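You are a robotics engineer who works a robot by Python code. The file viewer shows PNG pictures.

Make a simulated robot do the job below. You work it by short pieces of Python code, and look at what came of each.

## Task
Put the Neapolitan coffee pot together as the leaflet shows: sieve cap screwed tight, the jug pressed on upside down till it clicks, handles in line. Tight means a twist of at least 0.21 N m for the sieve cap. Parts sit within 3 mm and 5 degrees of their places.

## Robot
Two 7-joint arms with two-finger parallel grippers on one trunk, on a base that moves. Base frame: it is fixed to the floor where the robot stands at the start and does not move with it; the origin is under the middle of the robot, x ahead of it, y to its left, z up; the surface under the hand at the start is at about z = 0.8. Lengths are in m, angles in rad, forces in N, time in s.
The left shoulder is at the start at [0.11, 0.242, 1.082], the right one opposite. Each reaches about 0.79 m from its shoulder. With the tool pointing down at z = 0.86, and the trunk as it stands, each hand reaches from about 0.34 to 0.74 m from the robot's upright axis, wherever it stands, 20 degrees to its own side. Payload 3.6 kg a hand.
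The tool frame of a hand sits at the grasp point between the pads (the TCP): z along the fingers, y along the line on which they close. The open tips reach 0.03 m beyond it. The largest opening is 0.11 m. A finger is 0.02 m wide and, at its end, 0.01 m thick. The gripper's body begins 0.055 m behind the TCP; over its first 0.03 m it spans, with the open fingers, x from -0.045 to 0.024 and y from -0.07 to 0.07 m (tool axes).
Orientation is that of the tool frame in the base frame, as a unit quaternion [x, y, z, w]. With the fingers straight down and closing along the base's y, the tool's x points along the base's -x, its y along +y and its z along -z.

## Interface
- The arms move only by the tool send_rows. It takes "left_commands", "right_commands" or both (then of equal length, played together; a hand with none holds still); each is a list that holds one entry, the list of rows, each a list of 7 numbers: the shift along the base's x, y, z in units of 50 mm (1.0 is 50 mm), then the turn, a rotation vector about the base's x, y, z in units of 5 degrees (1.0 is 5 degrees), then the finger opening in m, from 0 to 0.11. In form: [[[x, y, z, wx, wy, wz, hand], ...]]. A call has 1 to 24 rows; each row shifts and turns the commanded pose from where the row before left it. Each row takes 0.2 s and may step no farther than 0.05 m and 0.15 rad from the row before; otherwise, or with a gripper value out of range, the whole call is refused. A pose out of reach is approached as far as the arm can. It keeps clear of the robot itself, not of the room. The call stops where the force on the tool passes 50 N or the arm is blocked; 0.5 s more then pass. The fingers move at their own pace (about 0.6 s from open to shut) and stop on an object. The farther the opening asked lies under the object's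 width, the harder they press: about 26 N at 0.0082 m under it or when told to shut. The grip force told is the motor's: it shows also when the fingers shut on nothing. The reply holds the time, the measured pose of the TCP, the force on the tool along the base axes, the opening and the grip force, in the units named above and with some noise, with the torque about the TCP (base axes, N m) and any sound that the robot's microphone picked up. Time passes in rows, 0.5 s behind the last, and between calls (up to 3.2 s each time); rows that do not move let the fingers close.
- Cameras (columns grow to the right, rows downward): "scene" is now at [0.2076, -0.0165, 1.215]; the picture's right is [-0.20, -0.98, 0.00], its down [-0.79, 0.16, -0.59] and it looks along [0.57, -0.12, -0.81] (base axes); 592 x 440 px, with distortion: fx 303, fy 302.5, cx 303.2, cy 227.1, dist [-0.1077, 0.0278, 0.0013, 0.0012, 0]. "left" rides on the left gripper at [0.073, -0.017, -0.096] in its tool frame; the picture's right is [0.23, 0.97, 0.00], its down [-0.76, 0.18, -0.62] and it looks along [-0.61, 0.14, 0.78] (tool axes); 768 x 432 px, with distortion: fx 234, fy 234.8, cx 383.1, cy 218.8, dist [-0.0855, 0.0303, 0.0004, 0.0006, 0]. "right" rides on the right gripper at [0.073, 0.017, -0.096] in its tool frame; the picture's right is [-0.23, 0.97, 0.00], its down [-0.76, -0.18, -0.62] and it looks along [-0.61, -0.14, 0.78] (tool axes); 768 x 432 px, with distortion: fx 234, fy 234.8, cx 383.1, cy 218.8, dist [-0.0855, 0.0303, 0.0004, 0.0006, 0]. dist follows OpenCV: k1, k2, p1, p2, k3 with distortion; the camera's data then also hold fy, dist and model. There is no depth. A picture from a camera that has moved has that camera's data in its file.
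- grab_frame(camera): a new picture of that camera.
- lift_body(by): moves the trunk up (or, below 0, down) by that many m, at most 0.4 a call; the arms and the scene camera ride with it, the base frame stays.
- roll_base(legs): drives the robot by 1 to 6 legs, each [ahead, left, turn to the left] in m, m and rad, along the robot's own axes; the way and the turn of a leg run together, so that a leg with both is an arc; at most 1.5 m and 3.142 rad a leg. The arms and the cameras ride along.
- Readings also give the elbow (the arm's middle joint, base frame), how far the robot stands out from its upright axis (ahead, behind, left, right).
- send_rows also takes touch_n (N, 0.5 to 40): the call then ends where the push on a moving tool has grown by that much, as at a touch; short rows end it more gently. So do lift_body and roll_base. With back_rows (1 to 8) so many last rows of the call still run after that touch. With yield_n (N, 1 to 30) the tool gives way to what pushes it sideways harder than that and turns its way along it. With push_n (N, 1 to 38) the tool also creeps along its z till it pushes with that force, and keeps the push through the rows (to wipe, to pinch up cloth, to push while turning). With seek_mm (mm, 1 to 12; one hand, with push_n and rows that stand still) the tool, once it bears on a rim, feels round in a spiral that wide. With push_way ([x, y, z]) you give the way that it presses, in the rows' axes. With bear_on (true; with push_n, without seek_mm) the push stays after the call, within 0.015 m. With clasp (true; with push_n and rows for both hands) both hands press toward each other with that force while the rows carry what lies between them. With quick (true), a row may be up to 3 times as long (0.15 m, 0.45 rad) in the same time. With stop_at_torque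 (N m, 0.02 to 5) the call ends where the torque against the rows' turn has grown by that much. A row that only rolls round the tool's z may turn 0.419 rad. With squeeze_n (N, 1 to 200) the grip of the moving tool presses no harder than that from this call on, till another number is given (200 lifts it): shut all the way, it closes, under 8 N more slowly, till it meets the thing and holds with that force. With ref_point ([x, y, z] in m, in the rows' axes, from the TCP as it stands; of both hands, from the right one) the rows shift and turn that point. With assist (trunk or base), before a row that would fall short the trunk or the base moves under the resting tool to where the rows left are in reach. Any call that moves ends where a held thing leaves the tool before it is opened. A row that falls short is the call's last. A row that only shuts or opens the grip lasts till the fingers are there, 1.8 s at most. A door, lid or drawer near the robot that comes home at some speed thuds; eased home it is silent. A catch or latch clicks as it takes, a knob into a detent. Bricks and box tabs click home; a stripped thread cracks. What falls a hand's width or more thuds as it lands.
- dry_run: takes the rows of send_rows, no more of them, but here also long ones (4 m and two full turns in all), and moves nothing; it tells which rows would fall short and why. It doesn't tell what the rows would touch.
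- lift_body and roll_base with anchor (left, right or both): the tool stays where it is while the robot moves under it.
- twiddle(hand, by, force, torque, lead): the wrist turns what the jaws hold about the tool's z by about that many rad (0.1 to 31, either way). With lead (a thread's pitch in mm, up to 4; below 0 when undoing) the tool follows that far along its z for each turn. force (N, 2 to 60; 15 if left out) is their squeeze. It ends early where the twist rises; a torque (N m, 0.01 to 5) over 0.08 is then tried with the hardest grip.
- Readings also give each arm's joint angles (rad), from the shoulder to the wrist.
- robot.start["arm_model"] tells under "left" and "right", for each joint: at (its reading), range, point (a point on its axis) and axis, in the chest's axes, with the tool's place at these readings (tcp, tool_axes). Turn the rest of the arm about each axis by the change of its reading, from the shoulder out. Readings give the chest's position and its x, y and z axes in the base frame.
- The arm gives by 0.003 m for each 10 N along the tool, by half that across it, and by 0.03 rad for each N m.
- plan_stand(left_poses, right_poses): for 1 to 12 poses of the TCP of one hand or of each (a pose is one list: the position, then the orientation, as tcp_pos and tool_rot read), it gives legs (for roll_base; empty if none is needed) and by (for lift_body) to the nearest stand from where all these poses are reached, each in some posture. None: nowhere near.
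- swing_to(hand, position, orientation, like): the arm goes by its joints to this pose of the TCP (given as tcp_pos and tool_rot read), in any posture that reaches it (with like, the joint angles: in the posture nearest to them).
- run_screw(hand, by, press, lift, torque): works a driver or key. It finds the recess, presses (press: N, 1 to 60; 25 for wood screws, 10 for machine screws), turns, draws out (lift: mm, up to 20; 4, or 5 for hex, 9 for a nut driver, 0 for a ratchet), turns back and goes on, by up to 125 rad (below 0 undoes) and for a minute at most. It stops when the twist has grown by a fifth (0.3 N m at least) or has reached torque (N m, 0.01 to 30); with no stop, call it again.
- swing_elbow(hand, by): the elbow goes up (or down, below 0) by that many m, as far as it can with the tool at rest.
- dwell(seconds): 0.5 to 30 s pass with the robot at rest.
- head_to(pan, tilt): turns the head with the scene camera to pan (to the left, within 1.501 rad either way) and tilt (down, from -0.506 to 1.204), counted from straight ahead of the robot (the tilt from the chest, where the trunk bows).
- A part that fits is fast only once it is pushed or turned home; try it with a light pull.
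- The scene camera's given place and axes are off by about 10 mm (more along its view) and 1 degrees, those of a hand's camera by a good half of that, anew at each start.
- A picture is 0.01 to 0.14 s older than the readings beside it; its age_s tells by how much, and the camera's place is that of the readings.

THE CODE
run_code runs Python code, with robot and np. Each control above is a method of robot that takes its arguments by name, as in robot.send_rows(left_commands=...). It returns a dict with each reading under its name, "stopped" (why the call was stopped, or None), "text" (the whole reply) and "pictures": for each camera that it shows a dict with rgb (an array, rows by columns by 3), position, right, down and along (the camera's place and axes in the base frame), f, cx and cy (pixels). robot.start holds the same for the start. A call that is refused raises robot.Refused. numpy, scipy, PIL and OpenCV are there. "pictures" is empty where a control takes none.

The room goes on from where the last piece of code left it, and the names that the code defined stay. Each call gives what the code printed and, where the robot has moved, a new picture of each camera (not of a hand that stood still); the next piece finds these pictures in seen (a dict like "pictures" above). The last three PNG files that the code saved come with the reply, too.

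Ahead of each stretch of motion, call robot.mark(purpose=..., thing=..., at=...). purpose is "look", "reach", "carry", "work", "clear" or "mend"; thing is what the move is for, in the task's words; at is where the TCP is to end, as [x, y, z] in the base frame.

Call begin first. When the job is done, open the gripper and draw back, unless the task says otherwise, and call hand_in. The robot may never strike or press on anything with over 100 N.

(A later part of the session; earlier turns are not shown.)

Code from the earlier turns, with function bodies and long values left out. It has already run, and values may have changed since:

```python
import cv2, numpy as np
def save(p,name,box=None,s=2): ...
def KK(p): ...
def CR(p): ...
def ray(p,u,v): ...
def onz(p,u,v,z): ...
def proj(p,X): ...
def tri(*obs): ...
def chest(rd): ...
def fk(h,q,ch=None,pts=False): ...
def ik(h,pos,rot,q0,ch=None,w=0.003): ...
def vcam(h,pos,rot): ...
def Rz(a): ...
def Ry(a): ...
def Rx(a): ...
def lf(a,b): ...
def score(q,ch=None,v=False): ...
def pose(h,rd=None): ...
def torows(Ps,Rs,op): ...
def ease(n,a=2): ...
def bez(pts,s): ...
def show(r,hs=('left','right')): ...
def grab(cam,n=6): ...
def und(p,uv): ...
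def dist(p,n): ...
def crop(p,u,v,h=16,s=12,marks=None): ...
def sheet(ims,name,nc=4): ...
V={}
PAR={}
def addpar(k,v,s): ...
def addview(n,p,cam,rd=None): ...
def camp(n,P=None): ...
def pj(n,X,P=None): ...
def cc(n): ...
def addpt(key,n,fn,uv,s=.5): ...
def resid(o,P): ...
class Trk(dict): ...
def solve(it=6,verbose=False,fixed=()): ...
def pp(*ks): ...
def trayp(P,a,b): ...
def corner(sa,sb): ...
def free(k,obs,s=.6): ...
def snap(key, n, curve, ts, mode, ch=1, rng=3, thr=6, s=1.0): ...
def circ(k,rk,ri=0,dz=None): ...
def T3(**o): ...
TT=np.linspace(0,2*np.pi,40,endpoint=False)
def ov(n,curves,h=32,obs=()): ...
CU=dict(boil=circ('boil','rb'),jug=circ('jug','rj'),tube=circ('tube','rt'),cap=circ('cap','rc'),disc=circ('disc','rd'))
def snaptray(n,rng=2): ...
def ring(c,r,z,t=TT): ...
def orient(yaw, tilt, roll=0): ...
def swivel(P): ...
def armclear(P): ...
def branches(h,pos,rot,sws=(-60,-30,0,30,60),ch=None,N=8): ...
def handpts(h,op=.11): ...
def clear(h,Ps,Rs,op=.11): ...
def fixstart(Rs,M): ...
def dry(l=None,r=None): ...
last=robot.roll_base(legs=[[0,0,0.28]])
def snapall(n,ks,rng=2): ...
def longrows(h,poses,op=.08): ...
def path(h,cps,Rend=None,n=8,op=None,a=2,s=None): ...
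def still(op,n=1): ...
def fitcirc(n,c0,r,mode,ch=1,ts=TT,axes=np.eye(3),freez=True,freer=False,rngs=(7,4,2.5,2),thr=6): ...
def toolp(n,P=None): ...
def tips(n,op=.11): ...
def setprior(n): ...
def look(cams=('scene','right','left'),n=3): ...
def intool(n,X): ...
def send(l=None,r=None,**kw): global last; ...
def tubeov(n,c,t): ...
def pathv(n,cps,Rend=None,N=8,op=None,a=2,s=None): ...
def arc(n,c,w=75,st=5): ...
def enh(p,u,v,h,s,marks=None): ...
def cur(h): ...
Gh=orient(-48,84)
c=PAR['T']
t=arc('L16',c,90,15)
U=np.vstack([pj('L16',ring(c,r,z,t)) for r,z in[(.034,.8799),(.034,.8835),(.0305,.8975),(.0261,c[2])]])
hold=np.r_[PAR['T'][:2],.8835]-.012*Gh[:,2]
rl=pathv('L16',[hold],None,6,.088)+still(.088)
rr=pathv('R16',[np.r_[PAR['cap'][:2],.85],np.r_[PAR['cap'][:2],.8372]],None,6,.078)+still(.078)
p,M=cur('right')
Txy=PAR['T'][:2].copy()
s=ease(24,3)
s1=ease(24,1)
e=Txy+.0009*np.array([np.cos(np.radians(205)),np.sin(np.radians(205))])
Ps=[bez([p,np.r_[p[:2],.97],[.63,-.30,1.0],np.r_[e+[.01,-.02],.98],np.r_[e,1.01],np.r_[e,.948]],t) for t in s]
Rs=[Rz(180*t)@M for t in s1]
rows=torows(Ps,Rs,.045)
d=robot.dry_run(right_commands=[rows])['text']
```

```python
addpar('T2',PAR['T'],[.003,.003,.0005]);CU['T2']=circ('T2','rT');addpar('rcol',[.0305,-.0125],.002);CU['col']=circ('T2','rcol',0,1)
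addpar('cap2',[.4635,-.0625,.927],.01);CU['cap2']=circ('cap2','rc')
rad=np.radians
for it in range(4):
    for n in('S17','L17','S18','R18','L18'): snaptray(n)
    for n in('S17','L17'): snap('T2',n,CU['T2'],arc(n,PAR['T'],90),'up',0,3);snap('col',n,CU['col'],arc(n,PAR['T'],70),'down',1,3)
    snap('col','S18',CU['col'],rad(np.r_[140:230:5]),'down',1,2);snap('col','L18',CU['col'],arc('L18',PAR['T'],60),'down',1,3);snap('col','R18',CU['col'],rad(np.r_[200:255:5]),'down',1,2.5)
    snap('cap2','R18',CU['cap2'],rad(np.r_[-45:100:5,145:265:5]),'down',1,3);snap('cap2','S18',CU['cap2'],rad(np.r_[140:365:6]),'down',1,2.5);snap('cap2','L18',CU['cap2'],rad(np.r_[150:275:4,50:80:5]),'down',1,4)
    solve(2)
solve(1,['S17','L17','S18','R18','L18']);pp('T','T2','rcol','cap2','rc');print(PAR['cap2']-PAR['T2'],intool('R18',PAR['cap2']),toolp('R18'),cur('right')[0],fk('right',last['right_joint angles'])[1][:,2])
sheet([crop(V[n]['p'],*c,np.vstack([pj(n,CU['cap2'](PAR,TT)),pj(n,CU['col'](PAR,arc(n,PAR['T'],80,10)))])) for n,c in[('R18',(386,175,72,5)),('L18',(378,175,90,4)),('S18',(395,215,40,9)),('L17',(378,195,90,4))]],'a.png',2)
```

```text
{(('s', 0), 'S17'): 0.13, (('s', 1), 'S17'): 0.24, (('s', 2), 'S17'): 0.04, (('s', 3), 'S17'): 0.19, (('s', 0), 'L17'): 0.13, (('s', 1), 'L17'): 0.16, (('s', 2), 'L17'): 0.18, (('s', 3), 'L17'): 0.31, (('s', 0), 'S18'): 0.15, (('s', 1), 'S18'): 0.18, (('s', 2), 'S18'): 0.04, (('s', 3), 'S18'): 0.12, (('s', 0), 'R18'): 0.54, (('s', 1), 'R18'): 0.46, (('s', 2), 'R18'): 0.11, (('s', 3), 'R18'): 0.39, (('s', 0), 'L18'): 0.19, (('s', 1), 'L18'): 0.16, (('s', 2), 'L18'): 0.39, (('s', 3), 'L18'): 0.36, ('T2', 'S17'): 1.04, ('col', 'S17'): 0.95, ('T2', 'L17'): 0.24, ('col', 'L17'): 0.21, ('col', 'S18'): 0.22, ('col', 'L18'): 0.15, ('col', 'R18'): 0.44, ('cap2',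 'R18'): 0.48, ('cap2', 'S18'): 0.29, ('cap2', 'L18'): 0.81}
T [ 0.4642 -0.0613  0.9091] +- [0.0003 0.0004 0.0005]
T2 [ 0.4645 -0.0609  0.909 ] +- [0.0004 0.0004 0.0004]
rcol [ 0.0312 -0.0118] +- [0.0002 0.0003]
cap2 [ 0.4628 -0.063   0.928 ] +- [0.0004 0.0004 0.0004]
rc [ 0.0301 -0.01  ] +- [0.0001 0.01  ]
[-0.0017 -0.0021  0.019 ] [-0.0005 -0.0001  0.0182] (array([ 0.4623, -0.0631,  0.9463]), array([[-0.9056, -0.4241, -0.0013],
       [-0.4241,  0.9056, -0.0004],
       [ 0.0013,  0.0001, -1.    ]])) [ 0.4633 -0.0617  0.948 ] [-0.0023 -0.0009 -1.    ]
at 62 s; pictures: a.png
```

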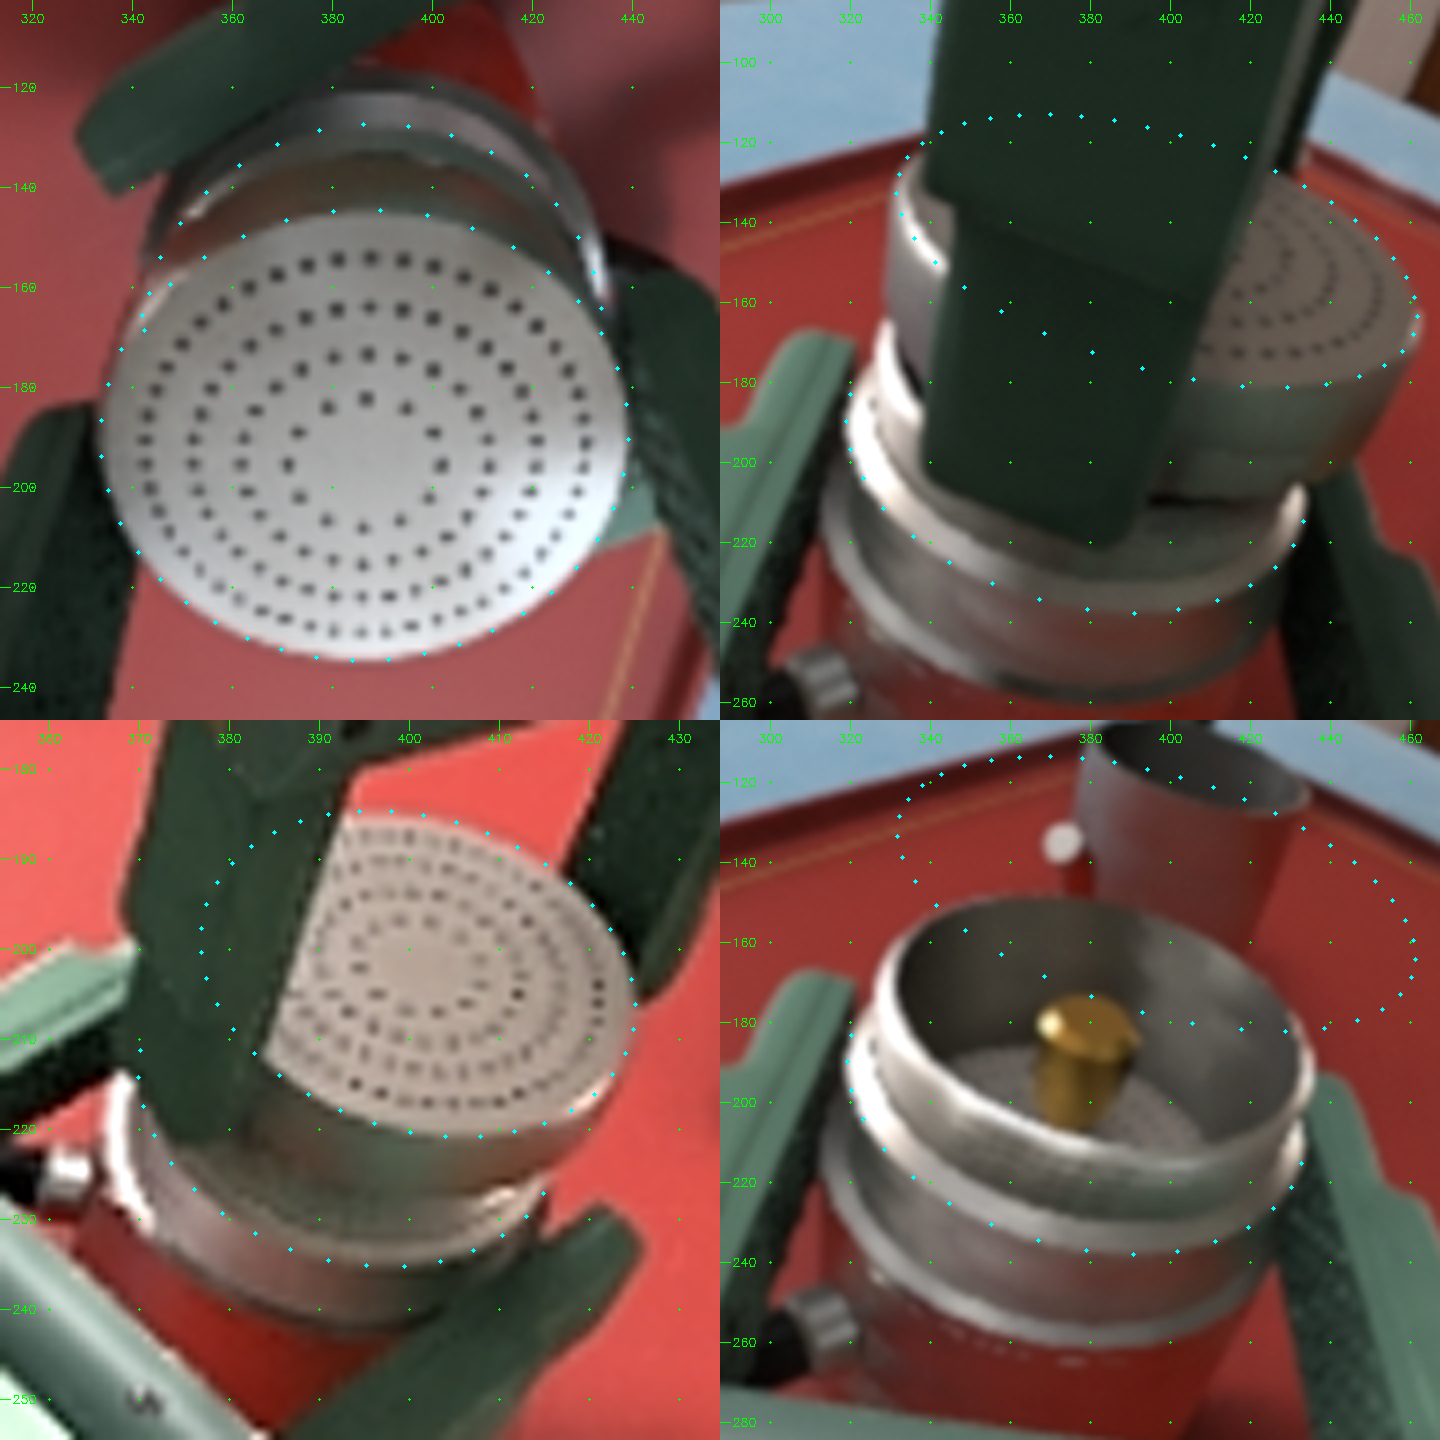

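```python
send(r=[[.034,.04,-.04,0,0,0,.045]]+[[0,0,-.04,0,0,0,.045]]*10,touch_n=4)
look()
def capfit(k,ns,c0):
    addpar(k,c0,.01);CU[k]=circ(k,'rc')
    for it in range(4):
        for n in ns:
            snaptray(n);snap(k,n,CU[k],np.radians(np.r_[0:360:5]),'down',1,3 if it<2 else 2,15)
        solve(2)
    pp(k);print(PAR[k]-PAR['T2'])
print(toolp('R19')[0])
sheet([crop(V['R19']['p'],386,175,72,5),crop(V['L19']['p'],378,195,90,4),crop(V['S19']['p'],395,215,40,9)],'a.png',2)
```

```text
t 64.4 stopped stopped in row 8 (right hand): the force on the tool changed by as much as was asked; the commanded pose now lies on the row's line, as far along as the tool got
right [ 0.4643 -0.0595  0.9354] x [-0.9058 -0.4237 -0.002 ] z [ 0.002   0.0004 -1.    ] F [1.1, 0.4, 2.2] T [0.03, 0.01, 0.02] op 0.0608 25.7 q [1.99, 0.864, -1.597, 2.192, -2.056, 1.934, -2.595] elb [0.4462, -0.3472, 1.1199]
right joints allow a turn about the tool's z of [6.109, -0.349]
stopped in row 8 (right hand) the force on the tool changed by as much as was asked; the commanded pose now lies on the row's line, as far along as the tool got
   fk [ 0.4652 -0.0601  0.9352] read-cum [0.7247 0.0729 0.8992]
['S19', 'R19', 'L19']
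[ 0.4642 -0.0599  0.9352]
at 64 s; pictures: scene, right, a.png
```

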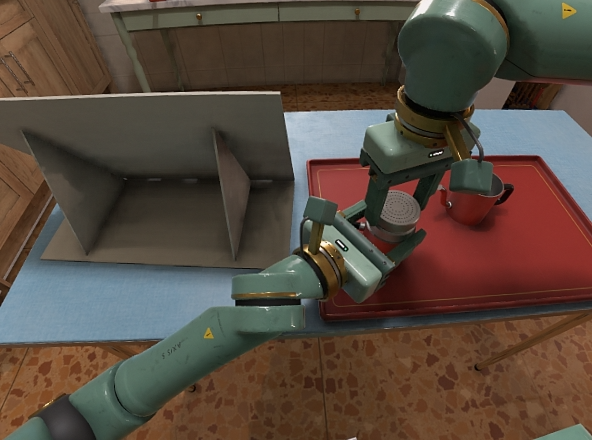

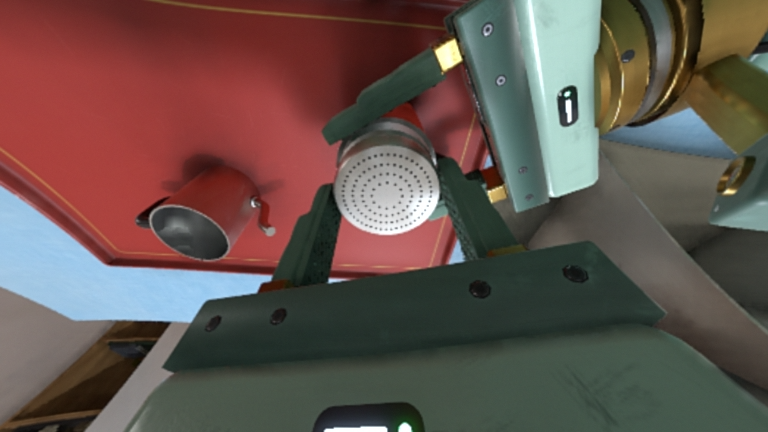

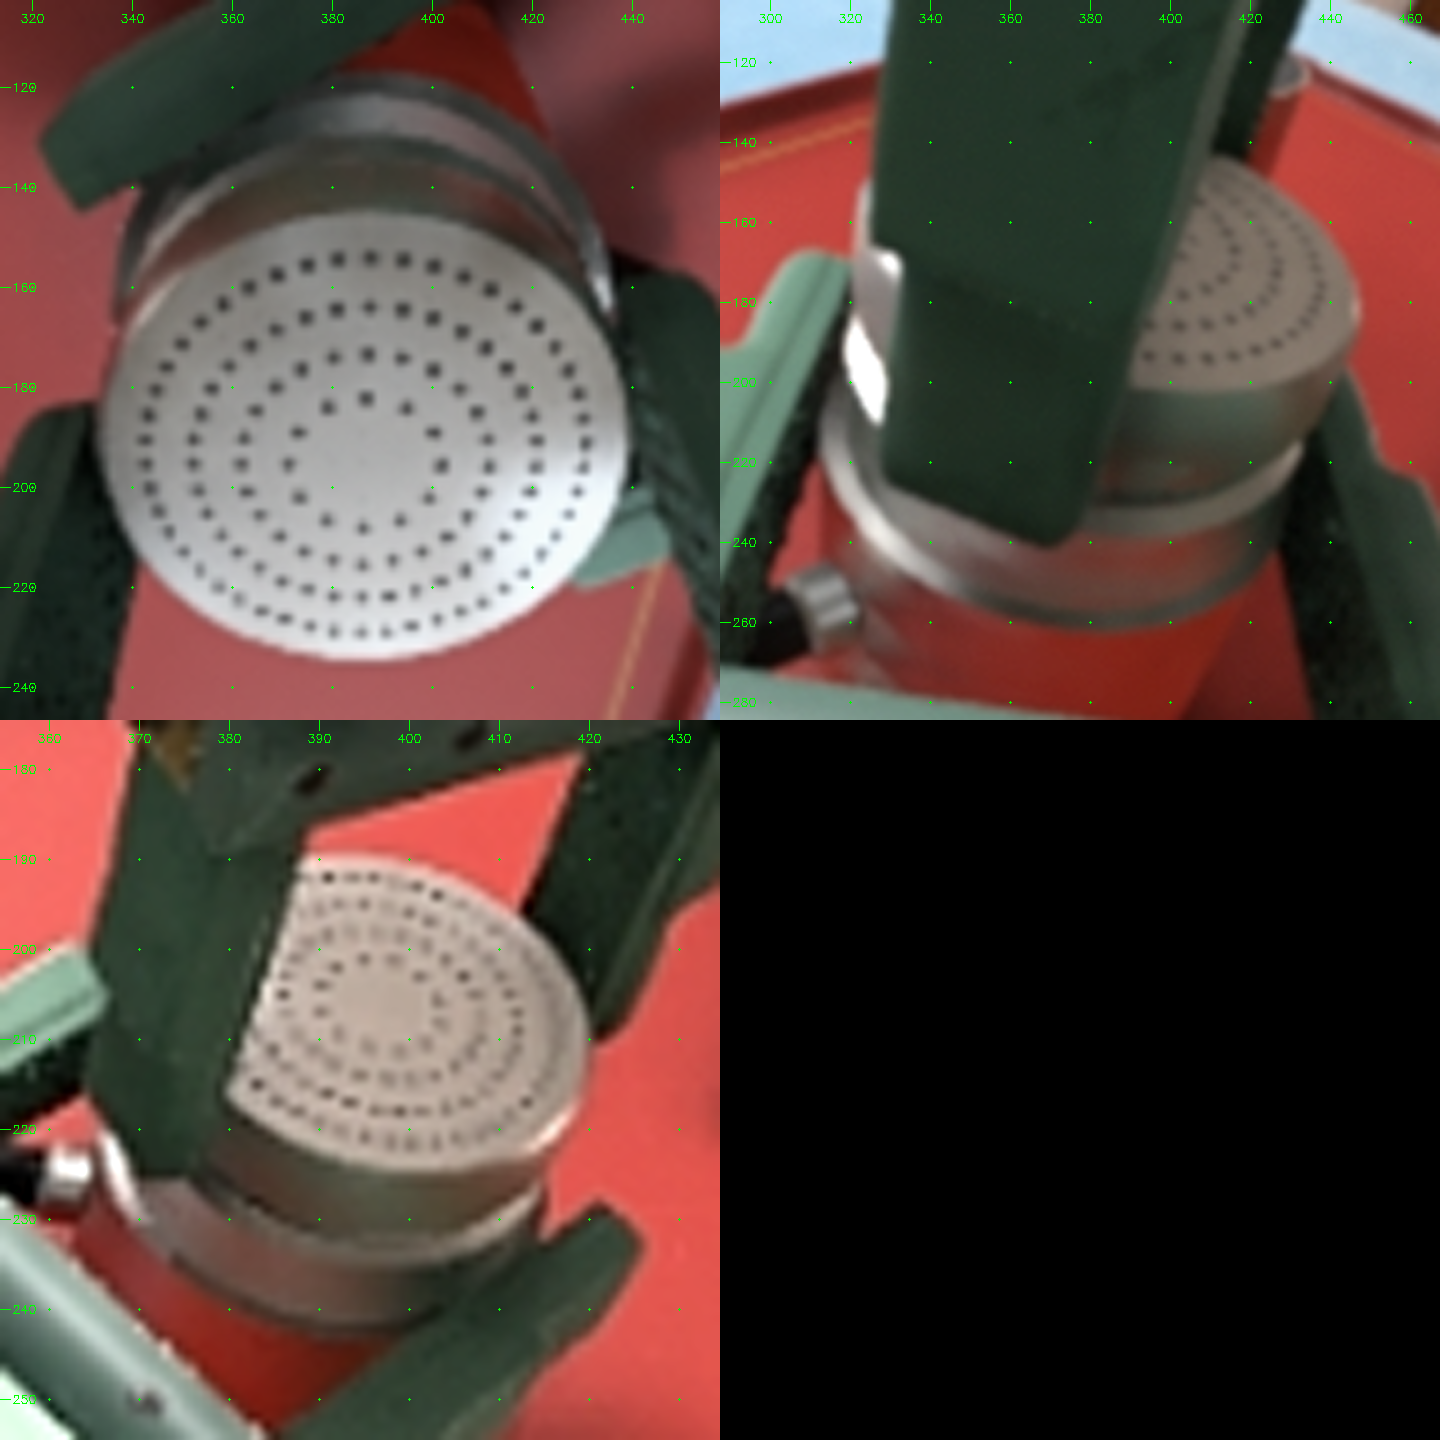

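```python
robot.mark(purpose='work',thing='sieve cap',at=[.4645,-.0608,.929])
def turn(degs,op=.045,dz=0): return [[0,0,dz/.05,0,0,-d/5,op] for d in degs]
send(r=turn([6,12]+[15]*10+[12]),push_n=5,stop_at_torque=.2)
look();print(toolp('R20')[0],last['left_force'],last['left_torque'])
def trio(k): sheet([crop(V['R%d'%k]['p'],386,175,72,5),crop(V['L%d'%k]['p'],378,195,90,4)],'a.png',2)
trio(20)
```

```text
t 67.4 stopped None
right [ 0.464  -0.0597  0.9349] x [0.905  0.4255 0.    ] z [ 0.  0. -1.] F [-0.7, 0.6, 3.8] T [-0.04, -0.02, 0.05] op 0.0608 26.3 q [1.649, 0.826, -1.21, 2.196, -2.381, 2.309, 0.349] elb [0.4542, -0.3408, 1.0518]
right joints allow a turn about the tool's z of [2.967, -3.665]
   fk [ 0.4637 -0.0604  0.9335] read-cum [0.7244 0.0727 0.8987]
['S20', 'R20', 'L20']
[ 0.4634 -0.0604  0.9344] [0.2, -0.5, 2.4] [-0.01, -0.1, -0.02]
at 67 s; pictures: scene, right, a.png
```

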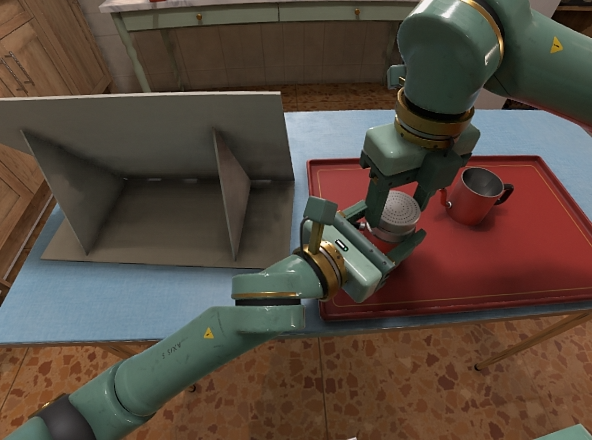

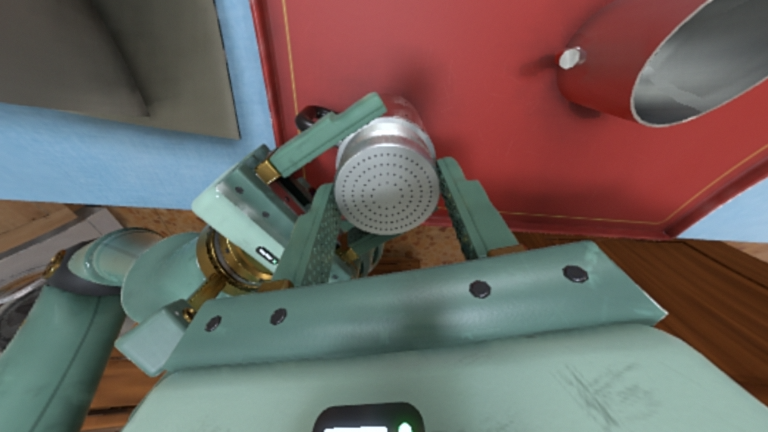

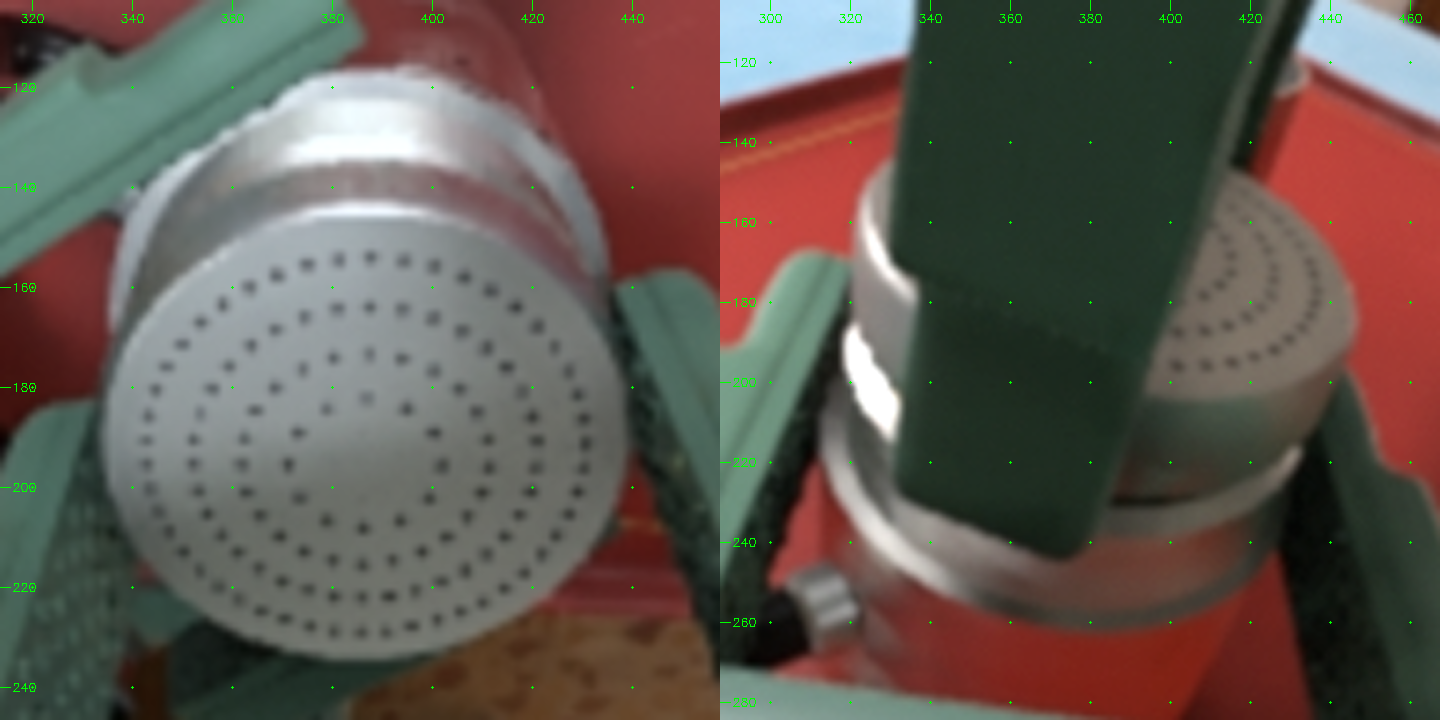

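```python
send(r=turn([6]+[12]*12+[6]),push_n=6,stop_at_torque=.2)
look();print(toolp('R21')[0],last['left_force'],last['left_torque'])
for k in(19,20,21):
    n='L%d'%k
    for it in range(2): snaptray(n);snap('col',n,CU['col'],rad(np.r_[160:200:3]),'down',1,3);solve(2)
    fitcirc(n,np.r_[PAR['T2'][:2],.916],.0301,'down',1,ts=rad(np.r_[170:275:3]),freez=True,rngs=(4,3,2))
trio(21)
```

```text
t 70.6 stopped None
right [ 0.4658 -0.0595  0.9332] x [-0.6537 -0.7568 -0.0018] z [ 0.0018  0.0008 -1.    ] F [3.4, 0.0, 6.6] T [0.04, 0.07, 0.04] op 0.0608 25.7 q [1.395, 0.724, -0.908, 2.194, -2.878, 2.805, 2.669] elb [0.4492, -0.3194, 0.9952]
right joints allow a turn about the tool's z of [0.175, -6.283]
   fk [ 0.4647 -0.0598  0.9331] read-cum [0.7262 0.0729 0.897 ]
['S21', 'R21', 'L21']
[ 0.465  -0.0598  0.9331] [-0.6, -0.9, 2.4] [-0.04, -0.11, -0.07]
L19 fit [ 0.4658 -0.065   0.9155  0.0301] n 35 med 0.20
L20 fit [ 0.4663 -0.0668  0.9133  0.0301] n 35 med 0.23
none
at 71 s; pictures: scene, right, a.png
```

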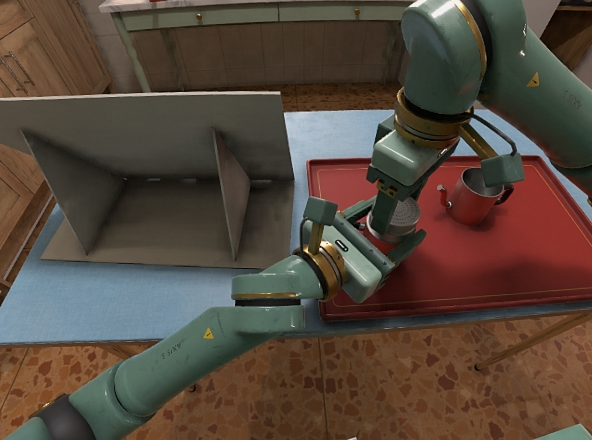

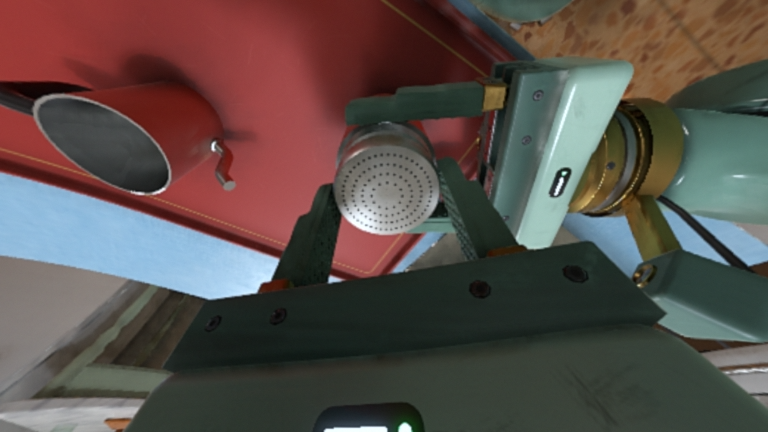

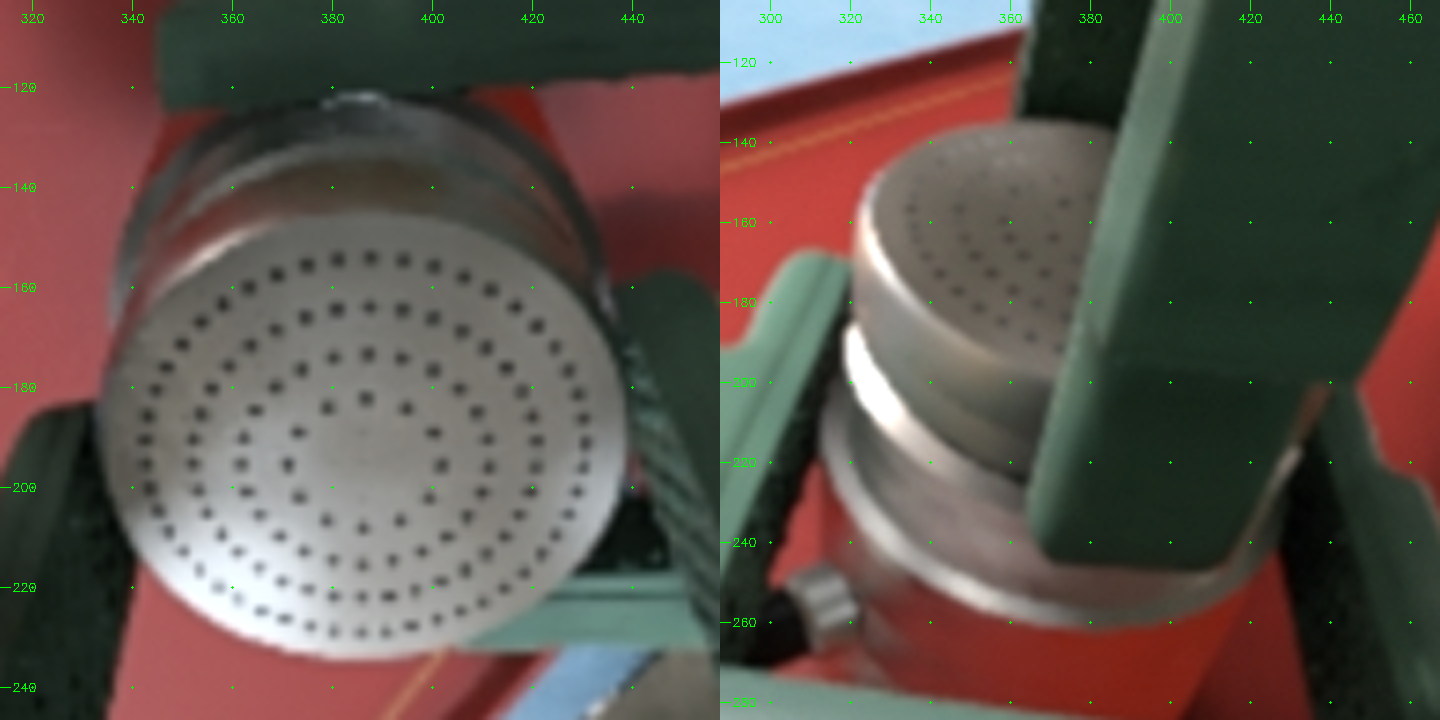

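```python
back=turn([10,20]+[23]*12+[16,8],.073);back=[[0,0,0,0,0,-r[5],r[6]] for r in back]
rows=[[-.008,-.008,.045,0,0,0,.045]]+still(.073)+back
d=robot.dry_run(right_commands=[rows])['text'];print(d)
send(r=rows)
look();x=fitcirc('R22',np.r_[PAR['T2'][:2],.915],.0301,'down',1,ts=TT,freez=True,rngs=(4,3,2));print(intool('R22',x[:3]),toolp('R22')[0])
trio(22)
```

```text
every row is in reach
t 74.8 stopped None
right [ 0.4642 -0.0606  0.9348] x [-0.9436 -0.3312  0.0033] z [-0.0046  0.0033 -1.    ] F [-0.8, 0.3, -0.1] T [0.02, 0.03, 0.01] op 0.0728 0.1 q [2.154, 0.855, -1.789, 2.196, -1.927, 1.772, -2.436] elb [0.4398, -0.3472, 1.1465]
right joints allow a turn about the tool's z of [5.934, -0.524]
   fk [ 0.4643 -0.061   0.9338] read-cum [0.725  0.0722 0.8963]
['S22', 'R22', 'L22']
R22 fit [ 0.4657 -0.0601  0.9154  0.0301] n 40 med 0.11
[-0.002   0.0004  0.0192] [ 0.4639 -0.0612  0.9346]
at 75 s; pictures: scene, right, a.png
```

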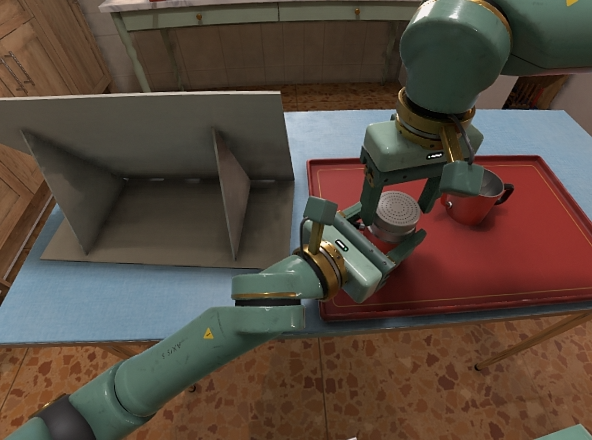

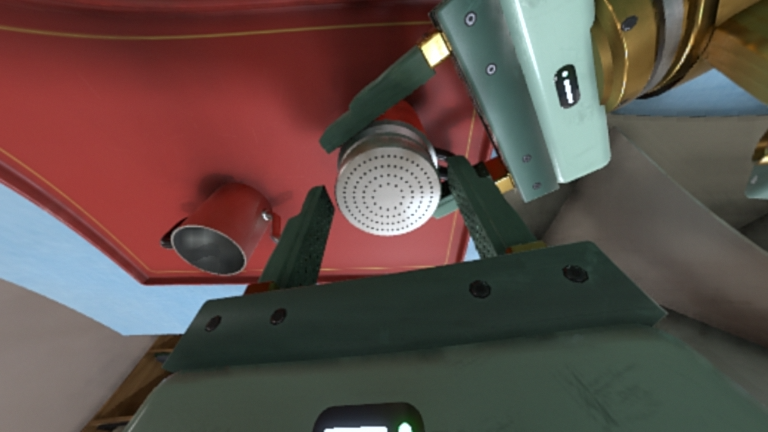

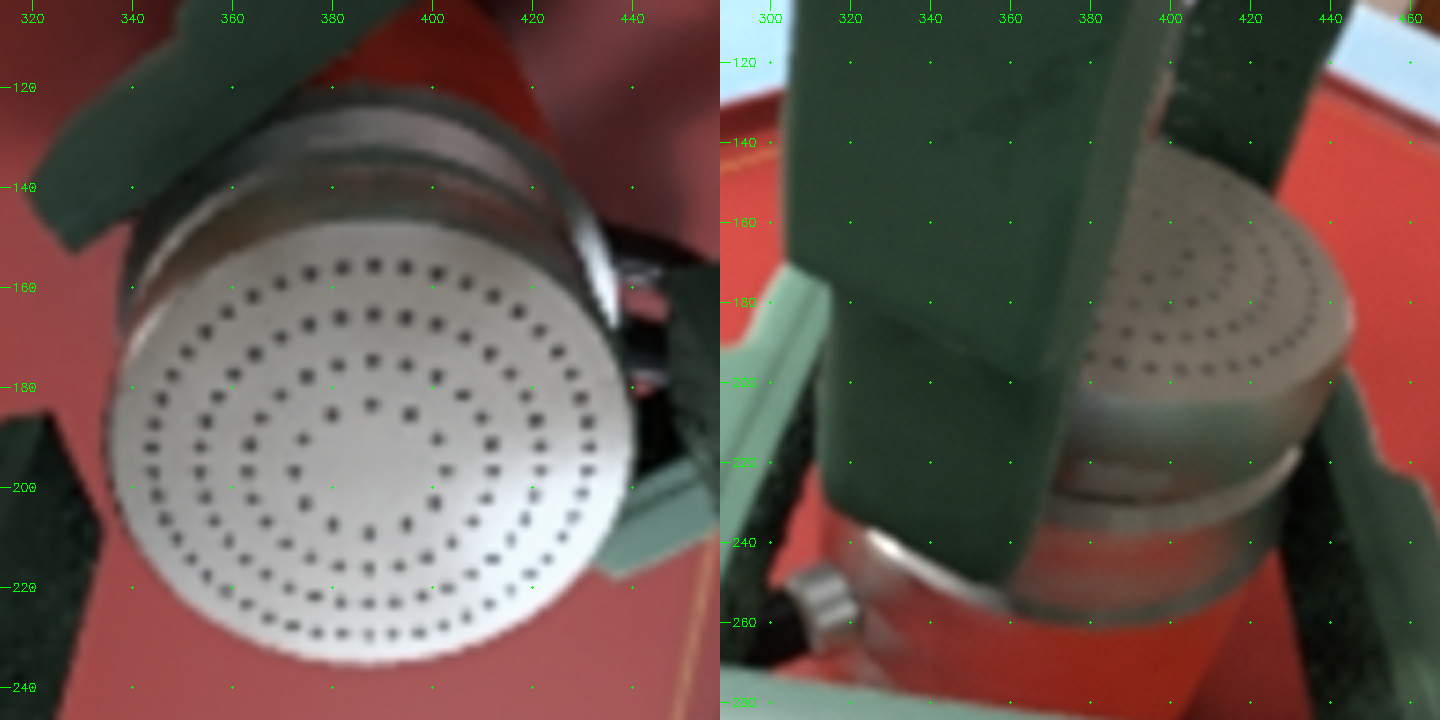

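```python
send(r=[[.02,.016,-.02,0,0,0,.073]]+still(.045),squeeze_n=11)
send(r=turn([6]+[13]*23),push_n=3,stop_at_torque=.14)
look();print(toolp('R23')[0],last['left_force'],last['left_torque']);trio(23)
```

```text
t 76.0 stopped None
right [ 0.4653 -0.0609  0.9325] x [-0.9436 -0.3312  0.0036] z [-0.0043  0.0013 -1.    ] F [-0.4, -0.5, -0.5] T [-0.03, 0.01, 0.0] op 0.0611 9.4 q [2.149, 0.85, -1.792, 2.19, -1.929, 1.77, -2.438] elb [0.4405, -0.347, 1.1444]
right joints allow a turn about the tool's z of [5.934, -0.524]
   fk [ 0.4652 -0.0602  0.9316] read-cum [0.7251 0.0711 0.8951]
t 81.3 stopped None
right [ 0.4652 -0.0597  0.9309] x [-0.2731 -0.962  -0.0008] z [-0.004  0.002 -1.   ] F [-2.4, -0.9, 0.9] T [-0.01, 0.01, 0.02] op 0.0601 9.7 q [1.559, 0.803, -1.115, 2.192, -2.491, 2.419, 2.553] elb [0.4518, -0.3356, 1.0336]
right joints allow a turn about the tool's z of [0.698, -5.934]
   fk [ 0.4647 -0.0603  0.9299] read-cum [0.725  0.0723 0.8934]
['S23', 'R23', 'L23']
[ 0.4646 -0.0601  0.9303] [1.1, -0.1, 2.5] [-0.01, -0.06, -0.01]
at 81 s; pictures: scene, right, a.png
```

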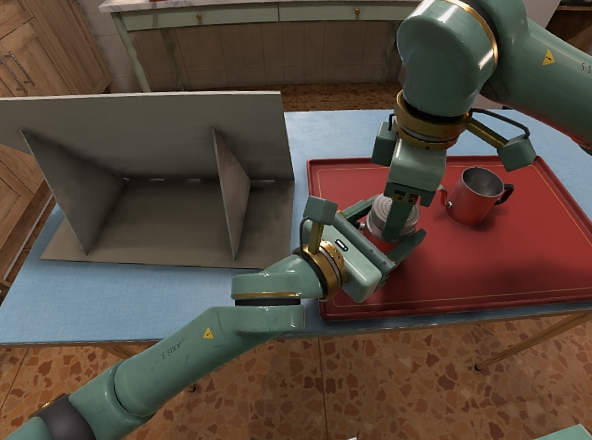

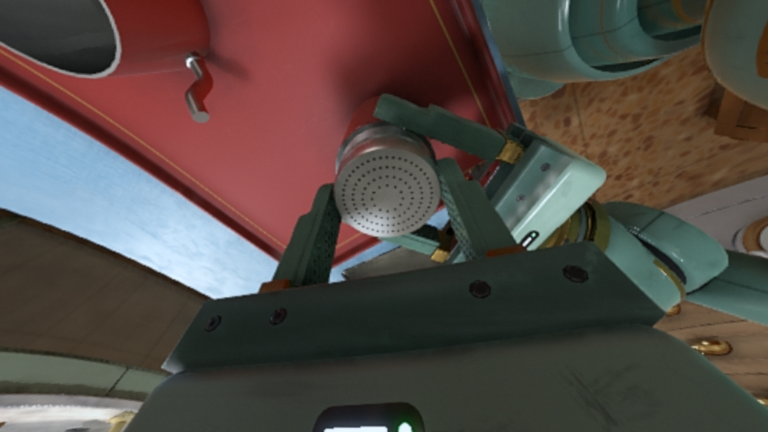

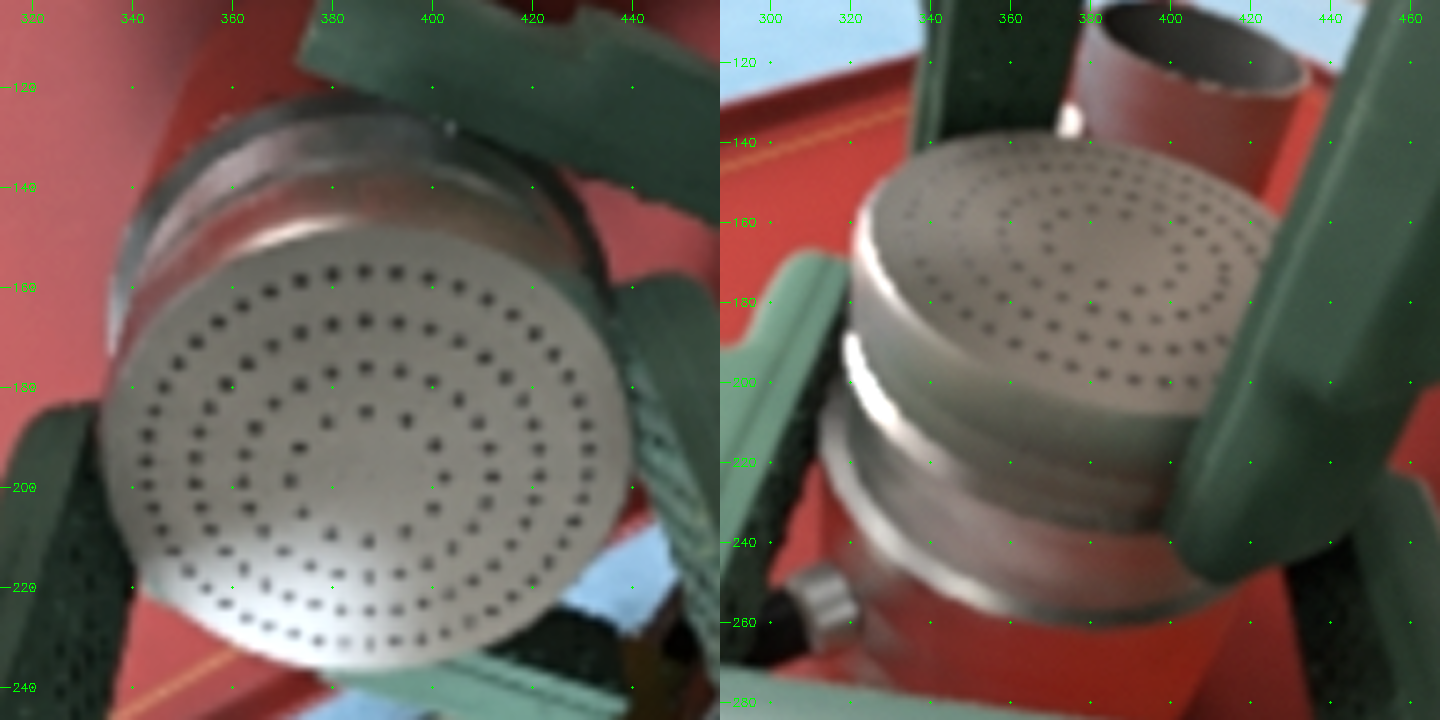

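```python
back=[[0,0,0,0,0,d/5,.073] for d in[10,19]+[23]*11+[15,8]]
send(r=[[0,0,.03,0,0,0,.045]]+still(.073)+back)
send(r=still(.045))
look(('right','left'));x=fitcirc('R24',np.r_[PAR['T2'][:2],.9135],.0301,'down',1,ts=TT,freez=True,rngs=(4,3,2));print(intool('R24',x[:3]),toolp('R24')[0])
if .9295<toolp('R24')[0][2]<.936:
    send(r=turn([6]+[13]*23),push_n=3,stop_at_torque=.14)
    look();print(toolp('R25')[0],last['left_force'],last['left_torque'])
    sheet([crop(V['R%d'%k]['p'],386,175,72,5) for k in(24,25)]+[crop(V['L%d'%k]['p'],378,195,90,4) for k in(24,25)],'a.png',2)
```

```text
t 85.2 stopped None
right [ 0.466  -0.0598  0.9316] x [-0.9429 -0.333   0.0016] z [-0.0023  0.0016 -1.    ] F [0.5, 0.3, 0.1] T [0.02, 0.02, 0.01] op 0.0735 0.1 q [2.142, 0.852, -1.789, 2.192, -1.936, 1.766, -2.435] elb [0.4426, -0.347, 1.1468]
right joints allow a turn about the tool's z of [5.934, -0.524]
   fk [ 0.4657 -0.0599  0.9301] read-cum [0.7258 0.0722 0.8927]
t 86.2 stopped None
right [ 0.4656 -0.06    0.932 ] x [-0.9442 -0.3293  0.0036] z [-0.0043  0.0013 -1.    ] F [-0.4, -0.5, 1.2] T [0.0, 0.02, -0.05] op 0.0614 9.9 q [2.142, 0.852, -1.789, 2.192, -1.934, 1.77, -2.431] elb [0.4426, -0.347, 1.1468]
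left_mean force [0.68, 0.07, 2.98]
right_mean force [-0.15, -0.22, 0.19]
right joints allow a turn about the tool's z of [5.934, -0.524]
   fk [ 0.4648 -0.0604  0.9301] read-cum [0.7254 0.072  0.8931]
['R24', 'L24']
R24 fit [ 0.4653 -0.0602  0.9141  0.0301] n 40 med 0.18
[-0.0009 -0.0001  0.0175] [ 0.4645 -0.0604  0.9316]
t 92.4 stopped stopped in row 24 (right hand): the torque grew by the amount asked; the commanded pose is now the measured one
right [ 0.4653 -0.0604  0.929 ] x [-0.1984 -0.9801  0.0031] z [-0.0031 -0.0025 -1.    ] F [-0.2, -0.4, 0.4] T [-0.02, 0.03, -0.02] op 0.0617 9.7 q [1.564, 0.803, -1.126, 2.192, -2.491, 2.412, 2.484] elb [0.4529, -0.334, 1.032]
right joints allow a turn about the tool's z of [0.698, -5.76]
stopped in row 24 (right hand) the torque grew by the amount asked; the commanded pose is now the measured one
   fk [ 0.4652 -0.0601  0.9285] read-cum [0.7251 0.0716 0.8901]
['S25', 'R25', 'L25']
[ 0.4653 -0.0604  0.9289] [0.0, 0.1, 3.3] [0.01, -0.02, 0.01]
at 92 s; pictures: scene, right, a.png
```

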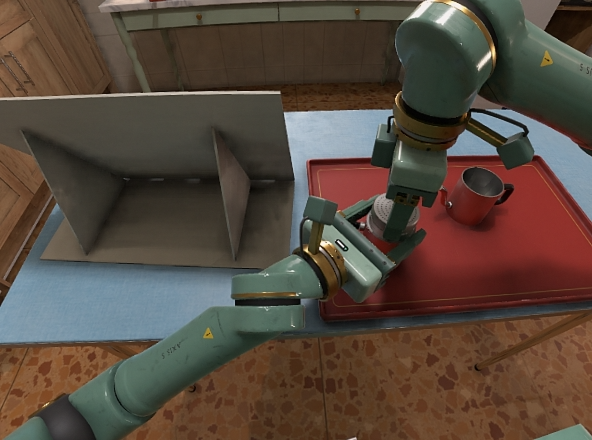

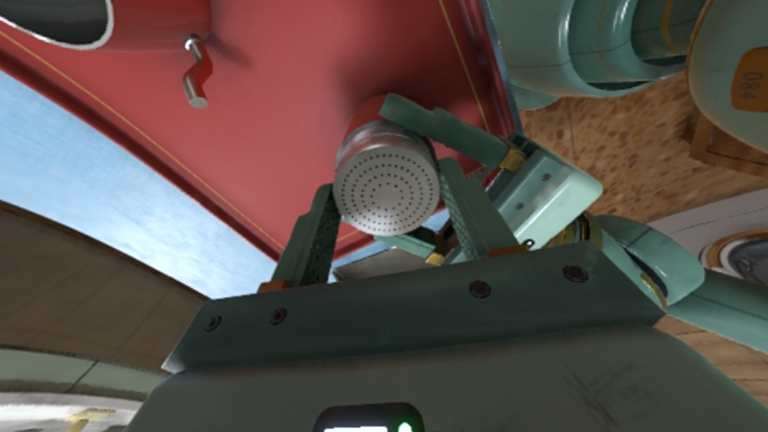

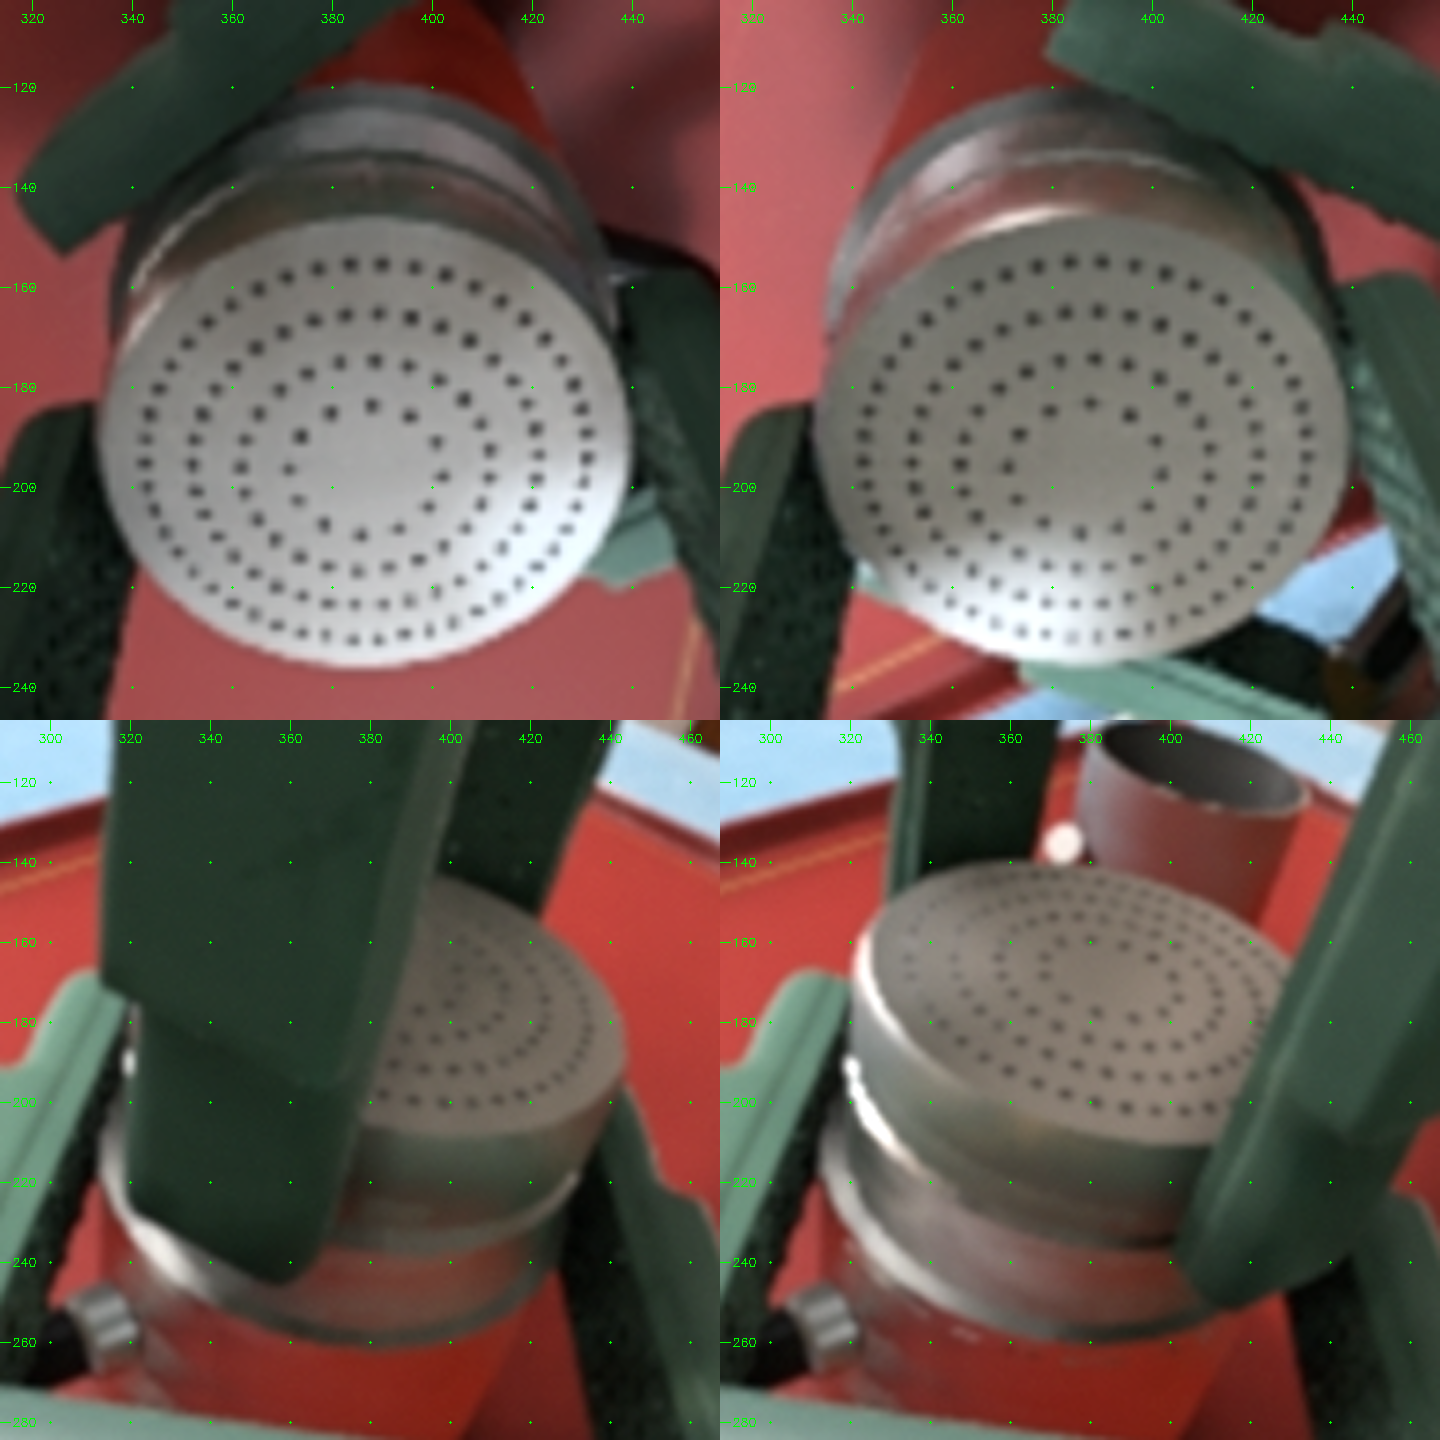

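```python
send(r=still(.04)+turn([1]*5,.04),squeeze_n=200,stop_at_torque=.32)
print(last['left_force'],last['left_torque'])
```

```text
t 94.3 stopped None
right [ 0.465  -0.06    0.9292] x [-0.2677 -0.9635  0.0032] z [-0.0032 -0.0024 -1.    ] F [-1.7, -0.7, 0.7] T [0.01, 0.08, 0.28] op 0.0609 24.6 q [1.555, 0.798, -1.115, 2.19, -2.503, 2.428, 2.545] elb [0.4521, -0.3358, 1.0297]
right joints allow a turn about the tool's z of [0.698, -5.934]
   fk [ 0.465  -0.0597  0.9286] read-cum [0.7248 0.072  0.8903]
[0.9, -0.5, 2.5] [0.0, -0.01, -0.24]
at 94 s; pictures: scene, right
```

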